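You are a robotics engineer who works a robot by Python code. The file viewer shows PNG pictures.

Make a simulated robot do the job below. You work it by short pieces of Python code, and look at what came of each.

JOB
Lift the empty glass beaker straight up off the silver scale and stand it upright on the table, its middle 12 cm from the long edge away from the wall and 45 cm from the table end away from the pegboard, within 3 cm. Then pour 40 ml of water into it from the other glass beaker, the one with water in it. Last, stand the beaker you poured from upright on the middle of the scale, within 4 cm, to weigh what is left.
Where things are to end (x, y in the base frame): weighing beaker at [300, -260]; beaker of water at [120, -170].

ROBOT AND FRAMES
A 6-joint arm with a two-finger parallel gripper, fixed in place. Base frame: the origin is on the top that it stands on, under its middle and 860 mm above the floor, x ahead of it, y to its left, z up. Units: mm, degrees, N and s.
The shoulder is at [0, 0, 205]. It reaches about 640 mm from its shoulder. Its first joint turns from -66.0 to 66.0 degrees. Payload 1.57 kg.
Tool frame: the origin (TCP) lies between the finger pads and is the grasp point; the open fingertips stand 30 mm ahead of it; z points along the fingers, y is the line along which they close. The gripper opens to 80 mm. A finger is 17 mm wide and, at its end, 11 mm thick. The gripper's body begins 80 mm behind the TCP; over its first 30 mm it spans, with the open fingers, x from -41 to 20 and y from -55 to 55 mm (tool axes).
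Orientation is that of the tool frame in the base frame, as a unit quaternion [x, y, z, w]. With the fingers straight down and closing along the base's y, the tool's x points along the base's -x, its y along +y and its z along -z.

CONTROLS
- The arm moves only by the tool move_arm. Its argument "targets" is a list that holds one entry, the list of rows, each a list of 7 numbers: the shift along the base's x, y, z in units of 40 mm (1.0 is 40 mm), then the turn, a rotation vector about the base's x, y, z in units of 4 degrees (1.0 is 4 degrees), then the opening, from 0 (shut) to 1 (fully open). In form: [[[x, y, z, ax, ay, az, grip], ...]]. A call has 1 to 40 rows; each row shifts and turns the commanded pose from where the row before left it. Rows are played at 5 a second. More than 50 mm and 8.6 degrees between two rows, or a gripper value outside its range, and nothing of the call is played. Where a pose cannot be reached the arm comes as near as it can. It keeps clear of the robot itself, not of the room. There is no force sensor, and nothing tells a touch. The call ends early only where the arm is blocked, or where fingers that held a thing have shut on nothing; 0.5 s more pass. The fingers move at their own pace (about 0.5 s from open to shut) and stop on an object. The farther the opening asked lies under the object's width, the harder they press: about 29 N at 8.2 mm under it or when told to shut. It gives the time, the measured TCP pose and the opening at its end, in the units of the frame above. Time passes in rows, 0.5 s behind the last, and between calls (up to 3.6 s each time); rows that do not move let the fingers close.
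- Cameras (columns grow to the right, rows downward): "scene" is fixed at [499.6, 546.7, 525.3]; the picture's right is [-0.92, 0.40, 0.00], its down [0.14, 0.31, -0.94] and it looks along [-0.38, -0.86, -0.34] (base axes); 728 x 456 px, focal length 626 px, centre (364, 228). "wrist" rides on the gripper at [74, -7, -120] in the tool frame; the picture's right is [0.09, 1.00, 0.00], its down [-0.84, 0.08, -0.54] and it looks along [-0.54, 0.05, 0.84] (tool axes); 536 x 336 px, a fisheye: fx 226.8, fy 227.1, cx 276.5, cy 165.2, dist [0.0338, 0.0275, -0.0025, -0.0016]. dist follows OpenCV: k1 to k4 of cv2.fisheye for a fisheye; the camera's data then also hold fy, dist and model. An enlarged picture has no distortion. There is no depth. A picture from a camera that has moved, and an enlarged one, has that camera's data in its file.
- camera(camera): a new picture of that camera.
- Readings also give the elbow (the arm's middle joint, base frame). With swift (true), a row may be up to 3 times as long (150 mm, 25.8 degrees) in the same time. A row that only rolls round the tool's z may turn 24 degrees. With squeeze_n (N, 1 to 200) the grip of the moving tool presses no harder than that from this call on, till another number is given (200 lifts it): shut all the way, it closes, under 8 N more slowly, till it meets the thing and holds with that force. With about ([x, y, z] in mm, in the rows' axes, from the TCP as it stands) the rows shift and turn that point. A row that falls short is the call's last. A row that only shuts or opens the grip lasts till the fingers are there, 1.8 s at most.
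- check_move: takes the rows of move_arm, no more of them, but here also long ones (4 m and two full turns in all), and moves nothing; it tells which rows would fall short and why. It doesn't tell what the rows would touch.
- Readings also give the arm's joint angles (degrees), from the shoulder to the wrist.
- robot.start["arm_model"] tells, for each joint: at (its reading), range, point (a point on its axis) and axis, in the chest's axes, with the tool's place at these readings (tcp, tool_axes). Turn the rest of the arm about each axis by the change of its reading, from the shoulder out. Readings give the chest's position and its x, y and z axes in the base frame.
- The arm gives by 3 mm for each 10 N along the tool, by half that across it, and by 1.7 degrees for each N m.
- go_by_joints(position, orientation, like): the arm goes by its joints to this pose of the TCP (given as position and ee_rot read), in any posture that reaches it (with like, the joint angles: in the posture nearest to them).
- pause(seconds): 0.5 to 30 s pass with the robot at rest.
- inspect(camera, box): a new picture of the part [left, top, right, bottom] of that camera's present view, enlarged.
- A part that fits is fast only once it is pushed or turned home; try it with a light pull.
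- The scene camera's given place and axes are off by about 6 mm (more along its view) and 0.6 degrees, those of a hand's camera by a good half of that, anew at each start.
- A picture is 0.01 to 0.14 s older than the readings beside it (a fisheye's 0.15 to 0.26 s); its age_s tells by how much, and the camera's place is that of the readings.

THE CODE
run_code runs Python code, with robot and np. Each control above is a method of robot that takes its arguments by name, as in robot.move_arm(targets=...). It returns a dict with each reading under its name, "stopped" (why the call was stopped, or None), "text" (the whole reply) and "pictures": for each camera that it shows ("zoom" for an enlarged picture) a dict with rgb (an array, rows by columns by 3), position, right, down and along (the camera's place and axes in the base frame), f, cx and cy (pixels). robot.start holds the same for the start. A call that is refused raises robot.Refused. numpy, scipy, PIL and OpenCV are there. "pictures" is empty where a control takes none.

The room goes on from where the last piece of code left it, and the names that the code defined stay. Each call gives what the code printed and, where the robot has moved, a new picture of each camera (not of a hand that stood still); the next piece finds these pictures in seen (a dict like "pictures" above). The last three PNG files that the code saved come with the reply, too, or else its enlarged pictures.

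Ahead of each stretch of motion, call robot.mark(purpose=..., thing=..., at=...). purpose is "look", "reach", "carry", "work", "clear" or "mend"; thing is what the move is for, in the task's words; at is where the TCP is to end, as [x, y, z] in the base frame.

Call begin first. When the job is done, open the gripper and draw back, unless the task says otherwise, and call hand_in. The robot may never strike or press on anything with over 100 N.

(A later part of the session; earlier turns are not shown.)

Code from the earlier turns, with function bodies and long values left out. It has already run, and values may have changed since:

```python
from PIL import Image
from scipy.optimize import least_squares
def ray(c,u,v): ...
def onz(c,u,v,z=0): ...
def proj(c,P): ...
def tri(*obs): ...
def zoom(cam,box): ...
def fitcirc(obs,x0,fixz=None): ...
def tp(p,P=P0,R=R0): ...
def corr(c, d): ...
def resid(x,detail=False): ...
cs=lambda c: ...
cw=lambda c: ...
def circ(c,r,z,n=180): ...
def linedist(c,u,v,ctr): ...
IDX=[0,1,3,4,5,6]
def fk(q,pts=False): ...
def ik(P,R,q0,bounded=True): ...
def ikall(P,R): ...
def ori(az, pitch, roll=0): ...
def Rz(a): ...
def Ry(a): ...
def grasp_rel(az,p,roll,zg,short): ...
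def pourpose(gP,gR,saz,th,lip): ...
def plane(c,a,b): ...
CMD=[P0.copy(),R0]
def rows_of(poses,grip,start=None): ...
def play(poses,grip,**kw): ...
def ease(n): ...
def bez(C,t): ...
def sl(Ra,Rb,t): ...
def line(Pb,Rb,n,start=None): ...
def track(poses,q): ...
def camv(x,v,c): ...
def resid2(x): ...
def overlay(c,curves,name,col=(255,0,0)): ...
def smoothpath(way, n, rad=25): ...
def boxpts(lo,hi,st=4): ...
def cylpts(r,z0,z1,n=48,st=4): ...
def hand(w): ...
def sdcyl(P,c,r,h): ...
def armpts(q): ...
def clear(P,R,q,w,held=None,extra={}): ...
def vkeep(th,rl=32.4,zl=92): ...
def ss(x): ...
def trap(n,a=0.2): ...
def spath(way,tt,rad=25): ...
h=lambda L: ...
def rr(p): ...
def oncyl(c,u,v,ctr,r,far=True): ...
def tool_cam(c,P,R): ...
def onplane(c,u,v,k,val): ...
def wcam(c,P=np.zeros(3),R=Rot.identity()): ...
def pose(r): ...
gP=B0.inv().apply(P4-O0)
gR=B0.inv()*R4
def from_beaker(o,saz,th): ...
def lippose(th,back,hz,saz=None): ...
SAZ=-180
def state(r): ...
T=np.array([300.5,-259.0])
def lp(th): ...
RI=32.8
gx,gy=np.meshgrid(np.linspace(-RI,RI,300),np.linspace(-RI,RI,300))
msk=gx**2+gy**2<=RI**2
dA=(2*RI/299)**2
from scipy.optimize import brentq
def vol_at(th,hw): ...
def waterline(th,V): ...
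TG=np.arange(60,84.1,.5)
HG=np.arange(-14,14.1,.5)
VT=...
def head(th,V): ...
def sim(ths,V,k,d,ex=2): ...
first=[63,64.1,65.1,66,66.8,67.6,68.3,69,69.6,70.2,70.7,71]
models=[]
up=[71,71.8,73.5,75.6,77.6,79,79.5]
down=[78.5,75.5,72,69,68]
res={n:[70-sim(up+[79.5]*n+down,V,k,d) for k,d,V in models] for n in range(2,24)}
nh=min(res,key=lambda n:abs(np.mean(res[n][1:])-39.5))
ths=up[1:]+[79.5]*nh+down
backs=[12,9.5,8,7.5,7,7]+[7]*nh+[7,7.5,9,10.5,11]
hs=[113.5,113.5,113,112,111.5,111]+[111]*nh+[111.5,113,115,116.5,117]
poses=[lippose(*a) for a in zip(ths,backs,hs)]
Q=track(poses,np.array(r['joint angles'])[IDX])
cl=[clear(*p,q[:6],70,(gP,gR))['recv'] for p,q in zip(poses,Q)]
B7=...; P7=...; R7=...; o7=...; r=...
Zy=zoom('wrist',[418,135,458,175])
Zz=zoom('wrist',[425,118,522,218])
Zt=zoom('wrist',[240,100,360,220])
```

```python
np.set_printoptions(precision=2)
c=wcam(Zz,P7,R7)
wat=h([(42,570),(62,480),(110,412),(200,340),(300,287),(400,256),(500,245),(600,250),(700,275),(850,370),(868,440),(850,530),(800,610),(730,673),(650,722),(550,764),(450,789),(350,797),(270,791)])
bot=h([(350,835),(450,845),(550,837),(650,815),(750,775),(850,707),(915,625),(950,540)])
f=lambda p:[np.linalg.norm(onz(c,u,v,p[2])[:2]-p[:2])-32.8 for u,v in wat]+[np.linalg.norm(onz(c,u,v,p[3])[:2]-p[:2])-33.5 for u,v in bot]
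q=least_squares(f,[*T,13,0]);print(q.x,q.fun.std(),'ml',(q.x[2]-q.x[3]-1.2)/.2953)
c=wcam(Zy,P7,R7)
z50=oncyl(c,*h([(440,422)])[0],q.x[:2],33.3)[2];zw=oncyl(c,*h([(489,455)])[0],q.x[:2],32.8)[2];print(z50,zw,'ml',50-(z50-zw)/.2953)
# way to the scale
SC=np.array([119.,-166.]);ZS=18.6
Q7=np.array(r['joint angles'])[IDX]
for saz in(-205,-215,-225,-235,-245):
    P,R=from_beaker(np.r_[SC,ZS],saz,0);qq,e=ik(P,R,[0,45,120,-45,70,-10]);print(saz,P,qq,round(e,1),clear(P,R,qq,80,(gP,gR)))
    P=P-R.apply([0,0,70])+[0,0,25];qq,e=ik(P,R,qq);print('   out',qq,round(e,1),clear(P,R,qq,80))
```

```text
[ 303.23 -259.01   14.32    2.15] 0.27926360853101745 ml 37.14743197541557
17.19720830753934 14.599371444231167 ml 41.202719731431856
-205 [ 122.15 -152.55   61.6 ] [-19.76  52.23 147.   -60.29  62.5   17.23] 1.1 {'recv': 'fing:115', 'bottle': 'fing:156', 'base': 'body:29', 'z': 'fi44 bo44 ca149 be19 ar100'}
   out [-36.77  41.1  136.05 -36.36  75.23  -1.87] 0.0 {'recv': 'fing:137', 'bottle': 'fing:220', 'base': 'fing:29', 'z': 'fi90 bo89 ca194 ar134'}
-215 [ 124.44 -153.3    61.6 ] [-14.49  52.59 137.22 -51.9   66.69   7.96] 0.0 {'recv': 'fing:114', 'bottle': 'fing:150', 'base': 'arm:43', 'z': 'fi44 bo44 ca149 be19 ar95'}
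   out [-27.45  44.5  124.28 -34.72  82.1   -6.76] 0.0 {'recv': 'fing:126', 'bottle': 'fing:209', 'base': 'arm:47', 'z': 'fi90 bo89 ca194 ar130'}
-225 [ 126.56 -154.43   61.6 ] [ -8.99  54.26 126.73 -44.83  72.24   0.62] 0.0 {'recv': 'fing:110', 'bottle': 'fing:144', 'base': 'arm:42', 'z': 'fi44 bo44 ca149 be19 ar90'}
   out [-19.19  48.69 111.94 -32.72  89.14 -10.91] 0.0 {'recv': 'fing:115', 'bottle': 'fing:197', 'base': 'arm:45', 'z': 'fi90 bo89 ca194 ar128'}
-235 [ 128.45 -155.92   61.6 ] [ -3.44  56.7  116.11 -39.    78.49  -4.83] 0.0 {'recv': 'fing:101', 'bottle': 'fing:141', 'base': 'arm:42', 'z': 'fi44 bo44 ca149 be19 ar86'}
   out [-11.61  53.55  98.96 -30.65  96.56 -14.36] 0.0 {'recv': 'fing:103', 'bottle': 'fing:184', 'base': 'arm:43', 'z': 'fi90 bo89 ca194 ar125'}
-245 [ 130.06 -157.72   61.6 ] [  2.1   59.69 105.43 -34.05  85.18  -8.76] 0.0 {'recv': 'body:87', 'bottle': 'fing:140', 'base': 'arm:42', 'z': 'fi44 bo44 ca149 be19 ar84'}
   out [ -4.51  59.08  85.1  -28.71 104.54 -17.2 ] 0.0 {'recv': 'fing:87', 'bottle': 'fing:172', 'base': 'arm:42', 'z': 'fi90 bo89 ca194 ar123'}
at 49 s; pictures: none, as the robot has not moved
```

```python
SAZ2=-228
PS,RS=from_beaker(np.r_[SC,ZS],SAZ2,0)
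n=34;tt=trap(n,.2)
pts=spath([CMD[0],[405,-236,140],[350,-150,135],[*PS[:2]+[25,5],112],PS+[0,0,28],PS+[0,0,6]],tt,45)
poses=[(p,Rz(SAZ+(SAZ2-SAZ)*ss((t-.15)/.65))*Ry(68*(1-ss((i+1)/15)))*gR) for i,(p,t) in enumerate(zip(pts,tt))]
Q=track(poses,Q7);rw=np.array(rows_of(poses,0));np.set_printoptions(precision=1)
for (p,R),q,w in zip(poses,Q,rw): print(p,q,round(np.linalg.norm(w[3:6])*4,1),{k:v for k,v in clear(p,R,q[:6],70,(gP,gR)).items() if k in('recv','z')})
print(robot.check_move(targets=[rows_of(poses+[(PS,RS),(PS-RS.apply([0,0,75])+[0,0,25],RS)],0)])['text'])
Zsc=zoom('scene',[305,280,475,440])
overlay(cs(Zsc),[circ(SC,34,18.6,30)],'o1.png')
```

```text
[ 373.1 -245.1  130.8] [  11.9   58.8  108.5 -120.5   84.5   54.6    0. ] 0.9 {'recv': 'fing:6', 'z': 'fi78 bo70 ca137 be84 ar84'}
[ 377.1 -244.   131.9] [  11.5   58.3  107.5 -119.8   83.1   51.     0. ] 2.4 {'recv': 'fing:9', 'z': 'fi81 bo72 ca143 be84 ar87'}
[ 383.5 -242.1  133.8] [  10.7   57.8  105.8 -118.5   80.9   45.3    0. ] 3.8 {'recv': 'fing:13', 'z': 'fi84 bo77 ca151 be85 ar92'}
[ 391.7 -239.1  136.2] [   9.7   57.2  103.3 -116.4   78.3   37.7    0. ] 4.9 {'recv': 'fing:20', 'z': 'fi88 bo82 ca161 be85 ar99'}
[ 395.  -229.4  138.1] [   7.5   56.   102.7 -113.    76.7   30.1    0. ] 5.7 {'recv': 'fing:25', 'z': 'fi92 bo89 ca172 be86 ar106'}
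[ 391.6 -217.8  138.5] [   5.1   54.1  104.2 -109.3   75.7   23.1    0. ] 6.3 {'recv': 'fing:27', 'z': 'fi96 bo94 ca181 be85 ar113'}
[ 385.9 -206.5  138.2] [   2.7   52.2  106.  -105.4   74.9   16.     0. ] 6.7 {'recv': 'fing:25', 'z': 'fi99 bo100 ca190 be84 ar120'}
[ 379.2 -195.7  137.7] [   0.1   50.7  106.8 -100.5   74.5    8.2    0. ] 6.8 {'recv': 'fing:23', 'z': 'fi101 bo106 ca198 be84 ar126'}
[ 372.3 -185.1  137. ] [ -2.7  50.1 106.  -94.4  74.8  -0.3   0. ] 6.8 {'recv': 'fing:23', 'z': 'fi104 bo107 ca205 be85 ar131'}
[ 364.5 -175.1  136.3] [ -5.4  50.  104.2 -87.8  75.8  -8.8   0. ] 6.6 {'recv': 'fing:26', 'z': 'fi107 bo109 ca211 be85 ar134'}
[ 355.3 -166.5  135.3] [ -7.7  50.4 101.8 -81.4  77.7 -16.5   0. ] 6.2 {'recv': 'beak:30', 'z': 'fi110 bo111 ca215 be87 ar137'}
[ 344.8 -159.4  134.2] [ -9.5  51.   99.3 -75.5  80.  -22.8   0. ] 5.6 {'recv': 'beak:27', 'z': 'fi112 bo113 ca217 be88 ar138'}
[ 333.2 -154.4  133. ] [-10.7  51.7  97.  -70.4  82.5 -27.3   0. ] 4.9 {'recv': 'beak:26', 'z': 'fi113 bo113 ca218 be88 ar139'}
[ 321.  -151.3  131.6] [-11.3  52.4  95.4 -66.1  84.9 -29.9   0. ] 4.2 {'recv': 'beak:25', 'z': 'fi114 bo113 ca218 be88 ar139'}
[ 308.5 -150.   130.2] [-11.4  52.8  94.5 -62.6  87.  -30.2   0. ] 3.8 {'recv': 'beak:24', 'z': 'fi113 bo112 ca217 be87 ar139'}
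[ 295.8 -150.   128.7] [-11.3  53.2  94.  -59.6  88.7 -29.4   0. ] 3.8 {'recv': 'beak:24', 'z': 'fi111 bo111 ca216 be86 ar138'}
[ 283.2 -149.9  127.2] [-10.9  53.5  93.7 -56.7  90.3 -28.4   0. ] 3.8 {'recv': 'beak:27', 'z': 'fi110 bo110 ca214 be84 ar137'}
[ 270.6 -149.9  125.8] [-10.5  53.6  93.6 -53.9  91.8 -27.3   0. ] 3.7 {'recv': 'beak:31', 'z': 'fi108 bo108 ca213 be83 ar136'}
[ 258.  -149.9  124.3] [ -9.9  53.7  93.8 -51.3  92.9 -26.1   0. ] 3.6 {'recv': 'fing:33', 'z': 'fi107 bo107 ca211 be81 ar135'}
[ 245.4 -149.9  122.8] [ -9.3  53.5  94.5 -48.9  93.6 -24.8   0. ] 3.4 {'recv': 'fing:35', 'z': 'fi105 bo105 ca210 be80 ar134'}
[ 232.8 -149.9  121.4] [ -8.6  53.1  95.8 -46.8  94.  -23.3   0. ] 3.0 {'recv': 'fing:40', 'z': 'fi104 bo104 ca208 be78 ar134'}
[ 220.2 -149.9  119.9] [ -8.   52.5  97.7 -44.9  93.9 -21.6   0. ] 2.6 {'recv': 'fing:48', 'z': 'fi102 bo102 ca207 be77 ar133'}
[ 207.5 -149.9  118.4] [ -7.6  51.6 100.2 -43.3  93.2 -19.9   0. ] 2.2 {'recv': 'fing:57', 'z': 'fi101 bo101 ca206 be75 ar133'}
[ 194.9 -149.9  117. ] [ -7.3  50.5 103.4 -42.1  92.1 -18.1   0. ] 1.6 {'recv': 'fing:68', 'z': 'fi99 bo99 ca204 be74 ar133'}
[ 182.4 -149.9  115.2] [ -7.2  49.3 107.2 -41.3  90.4 -16.1   0. ] 0.9 {'recv': 'fing:75', 'z': 'fi98 bo98 ca202 be72 ar132'}
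[ 169.9 -150.2  112.9] [ -7.4  48.  111.7 -41.   88.1 -13.9   0. ] 0.2 {'recv': 'fing:84', 'z': 'fi95 bo95 ca200 be70 ar131'}
[ 157.6 -150.6  109.7] [ -7.6  46.9 116.1 -40.9  85.6 -11.6   0. ] 0.0 {'recv': 'fing:92', 'z': 'fi92 bo92 ca197 be67 ar130'}
[ 145.9 -151.5  105. ] [ -7.7  46.5 120.1 -41.   82.9  -9.2   0. ] 0.0 {'recv': 'fing:101', 'z': 'fi88 bo87 ca192 be62 ar127'}
[ 136.4 -153.    97.7] [ -7.6  47.1 123.1 -41.4  80.2  -6.9   0. ] 0.0 {'recv': 'fing:107', 'z': 'fi80 bo80 ca185 be55 ar121'}
[ 129.9 -154.3   89. ] [ -7.5  48.5 124.8 -42.   77.9  -4.8   0. ] 0.0 {'recv': 'fing:111', 'z': 'fi72 bo71 ca176 be46 ar114'}
[ 127.2 -154.8   80.3] [ -7.4  50.3 125.2 -42.4  76.2  -3.3   0. ] 0.0 {'recv': 'fing:113', 'z': 'fi63 bo63 ca167 be37 ar106'}
[ 127.2 -154.8   73.4] [ -7.4  52.  124.6 -42.6  75.4  -2.5   0. ] 0.0 {'recv': 'fing:113', 'z': 'fi56 bo56 ca160 be30 ar100'}
[ 127.2 -154.8   69.1] [ -7.4  53.1 124.3 -42.7  74.9  -2.    0. ] 0.0 {'recv': 'fing:113', 'z': 'fi52 bo51 ca156 be26 ar96'}
[ 127.2 -154.8   67.6] [ -7.3  53.4 124.1 -42.8  74.7  -1.8   0. ] 0.0 {'recv': 'fing:113', 'z': 'fi50 bo50 ca155 be25 ar94'}
every row is in reach
at 49 s; pictures: scene, wrist, o1.png
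```

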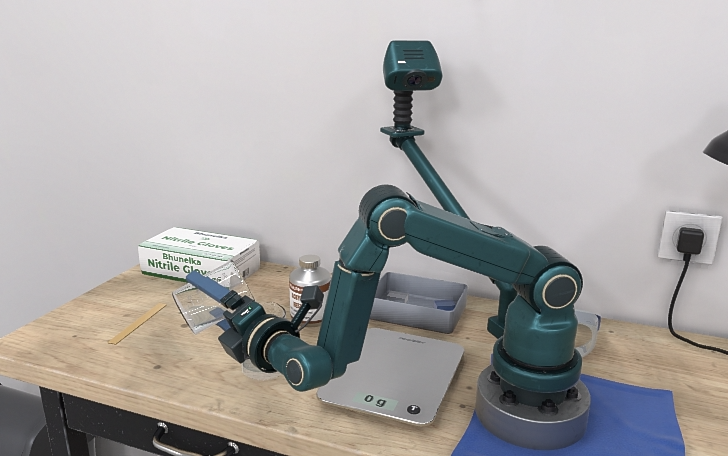

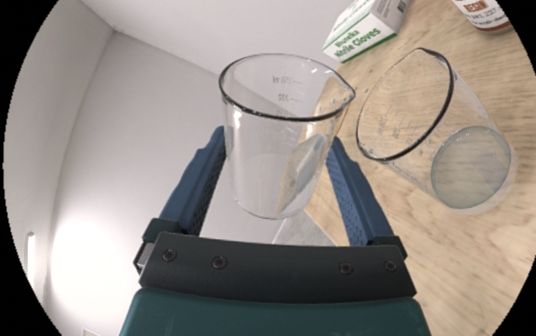

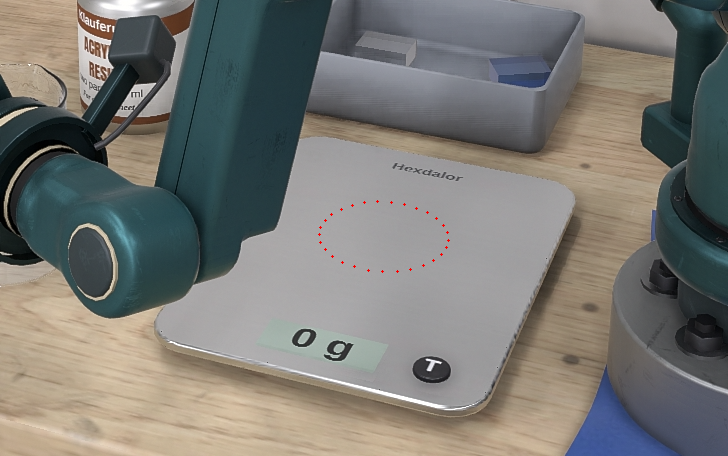

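```python
robot.mark(purpose='carry',thing='beaker poured from, to the middle of the scale',at=list(map(float,PS)))
r=play(poses,0);P8,R8,B8,o8=state(r);print(o8)
Zq3=zoom('wrist',[180,45,380,245]);Zsc=zoom('scene',[305,280,475,440])
```

```text
t: 56.4
position: [127.9, -154.8, 66.3]
ee_rot: [-0.344, 0.727, -0.255, -0.536]
opening: 69.9
joint angles: [-7.4, 53.4, 0.0, 124.2, -43.0, 74.5, -1.6]
elbow: [193.5, 26.8, 320.0]
joints allow a turn about the tool's z of: [170.0, -170.0]
chest position: [0.1, 1.1, 204.6]
chest axes: [[1.0, 0.0, 0.0], [0.0, 1.0, 0.0], [0.0, 0.0, 1.0]]
stopped None err [ 0.7  0.  -1.3] [-0.1 -0.2  0.1]
tilt 0.23 dir 163.7 lip [  94.2 -137.9  117. ]
[ 119.9 -166.    23.3]
at 56 s; pictures: scene, wrist, 097_zoom.png, 098_zoom.png
```

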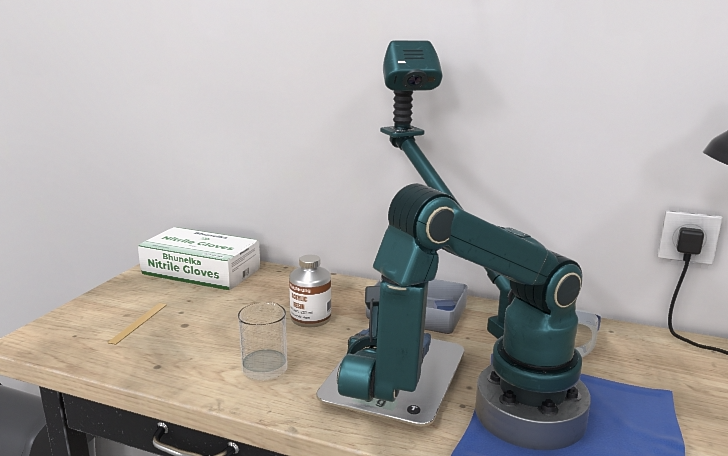

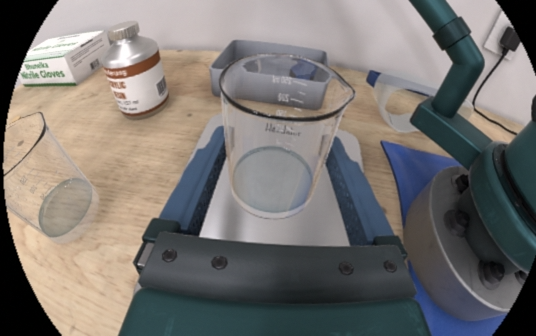

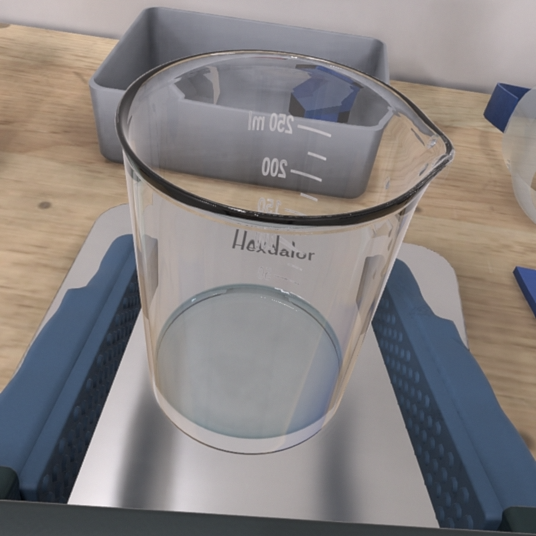

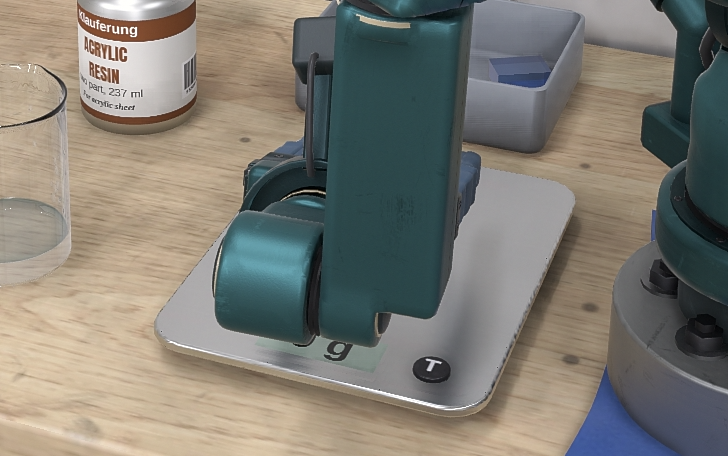

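```python
r=play(line(PS+[0,0,0.6],RS,3),0);P8,R8,B8,o8=state(r);print(o8)
Zr1=zoom('scene',[228,338,300,384]);Zsc=zoom('scene',[340,380,420,425]);Zq3=zoom('wrist',[215,130,335,240])
```

```text
t: 57.2
position: [128.0, -155.5, 63.0]
ee_rot: [-0.344, 0.727, -0.255, -0.537]
opening: 69.9
joint angles: [-7.3, 54.5, 0.0, 123.8, -43.1, 74.0, -1.1]
elbow: [196.3, 24.2, 318.2]
joints allow a turn about the tool's z of: [170.0, -170.0]
chest position: [0.1, 1.1, 204.6]
chest axes: [[1.0, 0.0, 0.0], [0.0, 1.0, 0.0], [0.0, 0.0, 1.0]]
stopped None err [ 0.8 -0.7  0.8] [-0.1 -0.1  0.1]
tilt 0.17 dir 143.0 lip [  94.4 -138.5  113.7]
[ 120.  -166.7   20. ]
at 57 s; pictures: scene, wrist, 101_zoom.png, 102_zoom.png, 103_zoom.png
```

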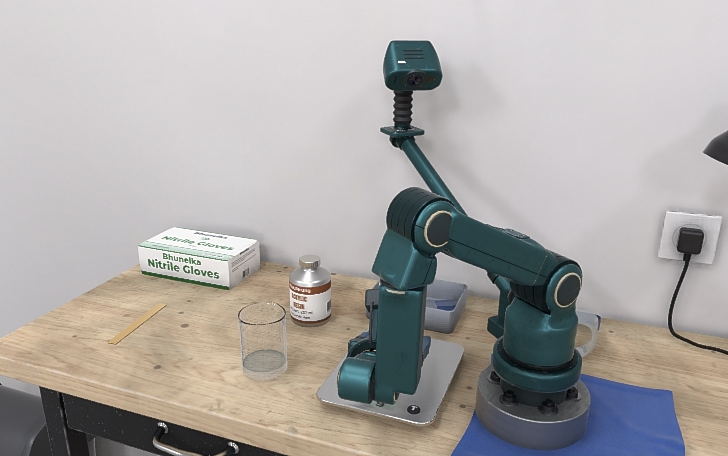

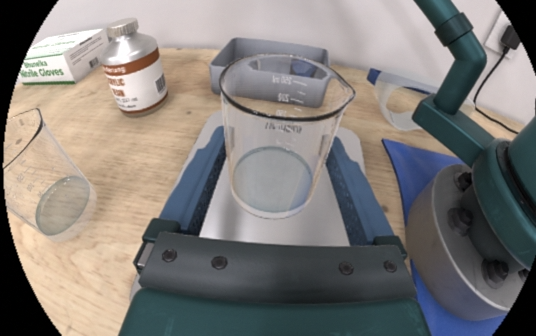

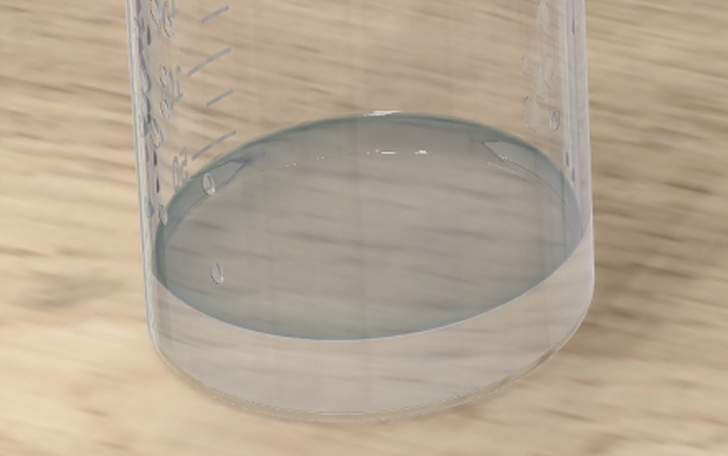

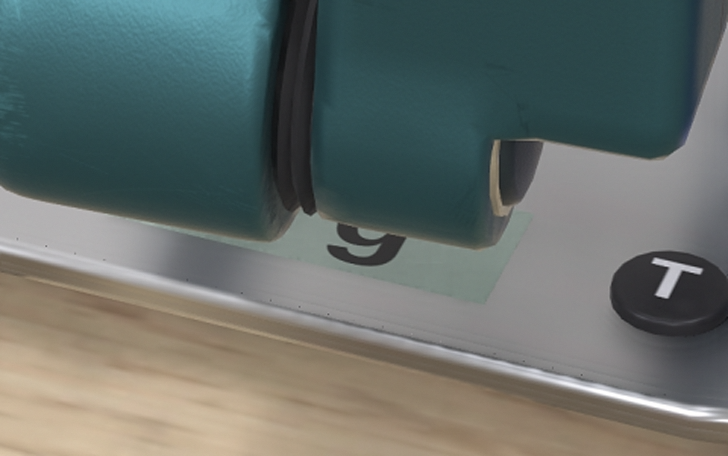

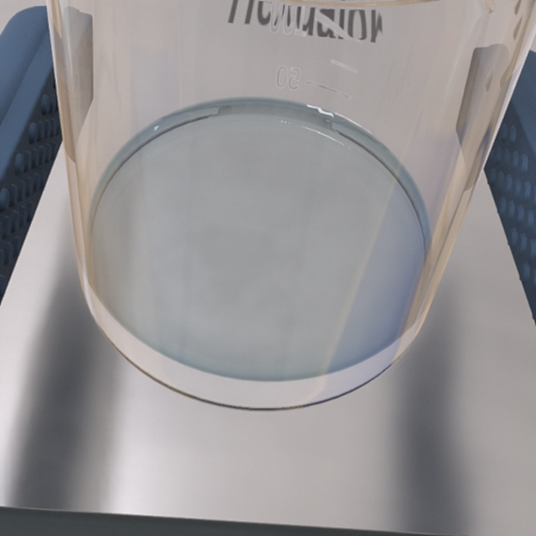

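```python
r=play(line(PS+[0,0,-1.8],RS,2),0);P8,R8,B8,o8=state(r);print(o8)
Zsc=zoom('scene',[340,380,420,425]);Zq3=zoom('wrist',[215,130,335,240])
```

```text
t: 58.0
position: [128.1, -154.5, 61.1]
ee_rot: [-0.344, 0.726, -0.255, -0.538]
opening: 69.9
joint angles: [-7.2, 55.0, 0.0, 123.6, -43.3, 74.0, -1.0]
elbow: [197.7, 25.5, 315.6]
joints allow a turn about the tool's z of: [170.0, -170.0]
chest position: [0.1, 1.1, 204.6]
chest axes: [[1.0, 0.0, 0.0], [0.0, 1.0, 0.0], [0.0, 0.0, 1.0]]
stopped None err [0.9 0.3 1.3] [-0.2  0.   0.1]
tilt 0.17 dir 88.0 lip [  94.6 -137.5  111.9]
[ 120.  -165.8   18.1]
at 58 s; pictures: scene, wrist, 106_zoom.png, 107_zoom.png
```

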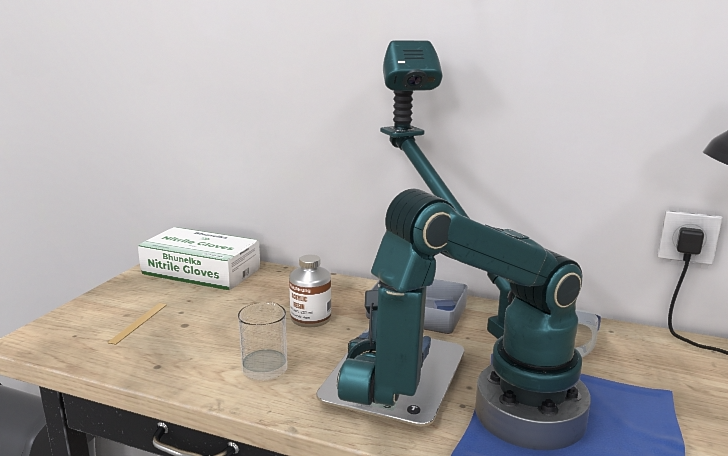

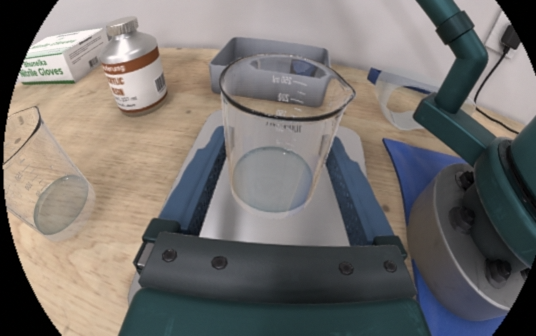

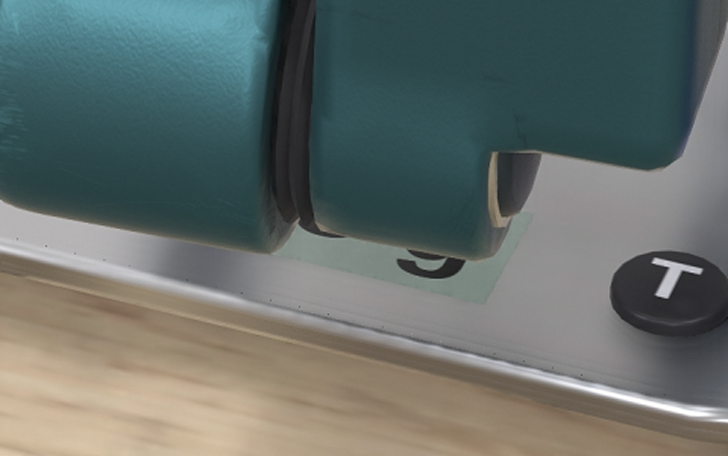

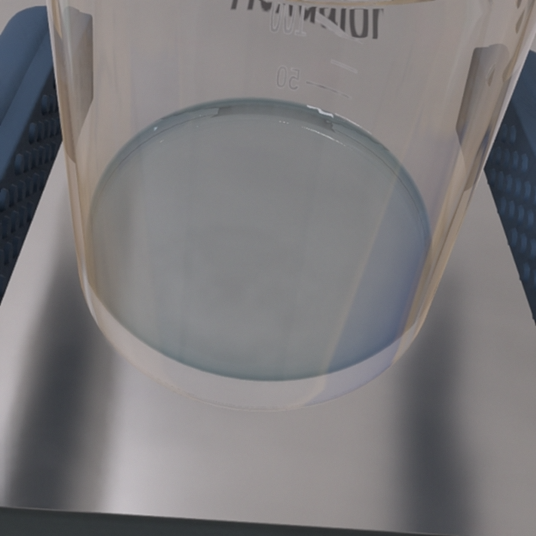

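```python
back=-RS.apply([0,0,1]);Pa=CMD[0].copy();Pend=Pa+back*125+[0,0,75]
poses=[(Pa,RS)]+[(bez([Pa,Pa+back*45,Pa+back*100+[0,0,10],Pend],t),RS) for t in ease(13)]
Q=track(poses,np.array(r['joint angles'])[IDX]);print(Q[-1],[clear(p,R,q[:6],80,extra=dict(w=(SC,35.3,113)))['w'] for (p,R),q in zip(poses,Q)])
ck=robot.check_move(targets=[rows_of(poses,1)])['text'];print(ck)
if 'every row' in ck:
    robot.mark(purpose='clear',thing='beaker poured from',at=list(map(float,Pend)))
    r=play(poses,1)
    Zsc=zoom('scene',[305,280,475,440]);Zr2=zoom('scene',[90,270,340,420]);Zq4=zoom('wrist',[180,20,380,220])
```

```text
[-21.8  46.3  90.3 -29.6 111.3 -20.9   0. ] ['fing:4', 'fing:4', 'fing:4', 'fing:4', 'fing:6', 'fing:12', 'fing:22', 'fing:34', 'fing:46', 'fing:59', 'fing:71', 'fing:80', 'fing:87', 'fing:89']
every row is in reach
t: 61.6
position: [202.5, -62.3, 169.7]
ee_rot: [-0.344, 0.726, -0.255, -0.537]
opening: 80.2
joint angles: [-22.0, 46.5, 0.0, 90.3, -29.6, 111.1, -20.7]
elbow: [168.9, 67.8, 345.5]
joints allow a turn about the tool's z of: [190.0, -150.0]
chest position: [0.1, 1.1, 204.6]
chest axes: [[1.0, 0.0, 0.0], [0.0, 1.0, 0.0], [0.0, 0.0, 1.0]]
stopped None err [-0.5  0.2 -1.8] [-0.1 -0.1  0.1]
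at 62 s; pictures: scene, wrist, 111_zoom.png, 112_zoom.png, 113_zoom.png
```

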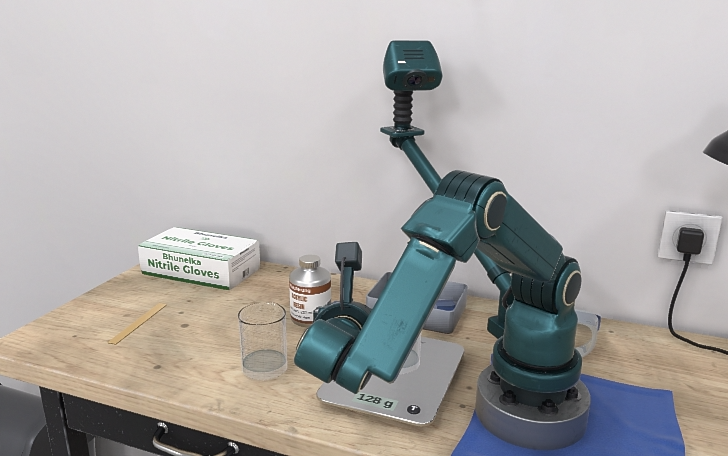

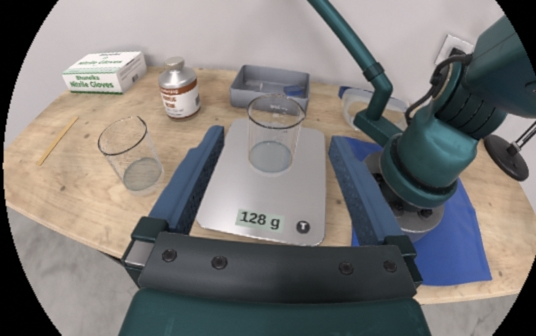

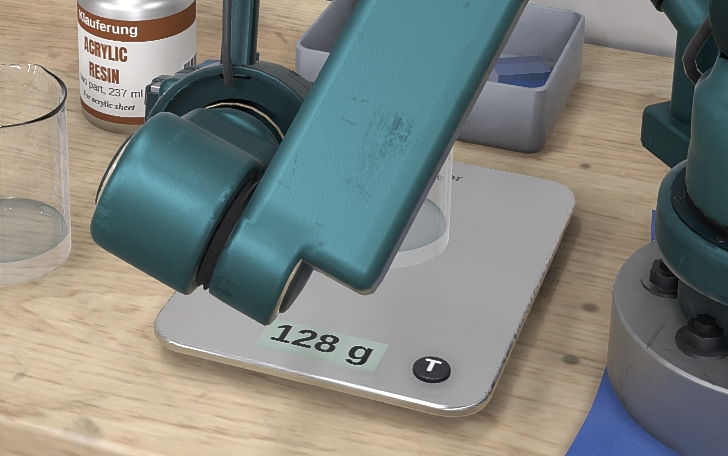

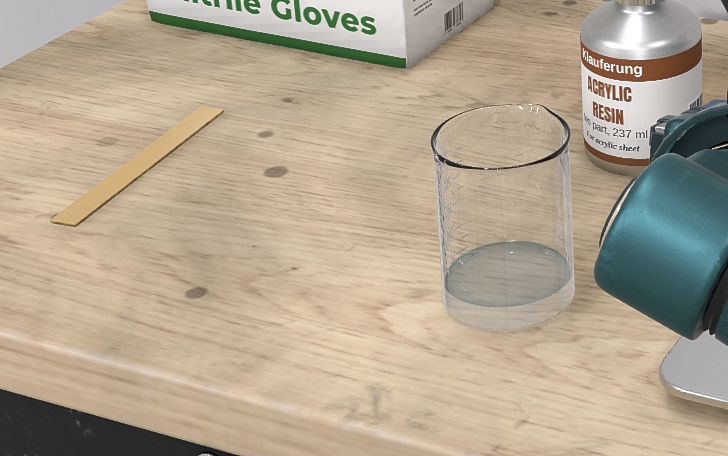

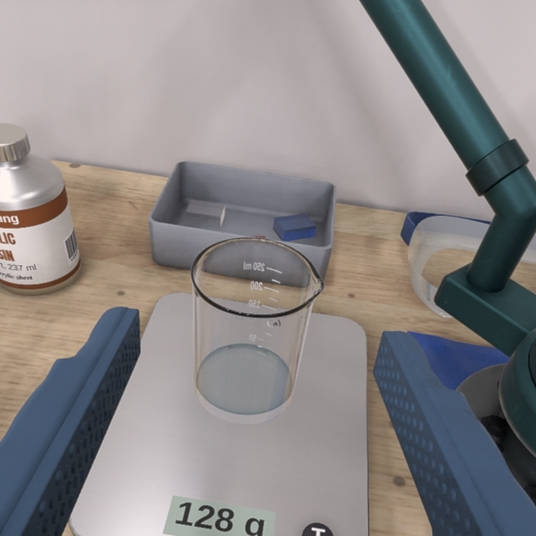

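Request:
hand_in()

```text
Handed in.
```

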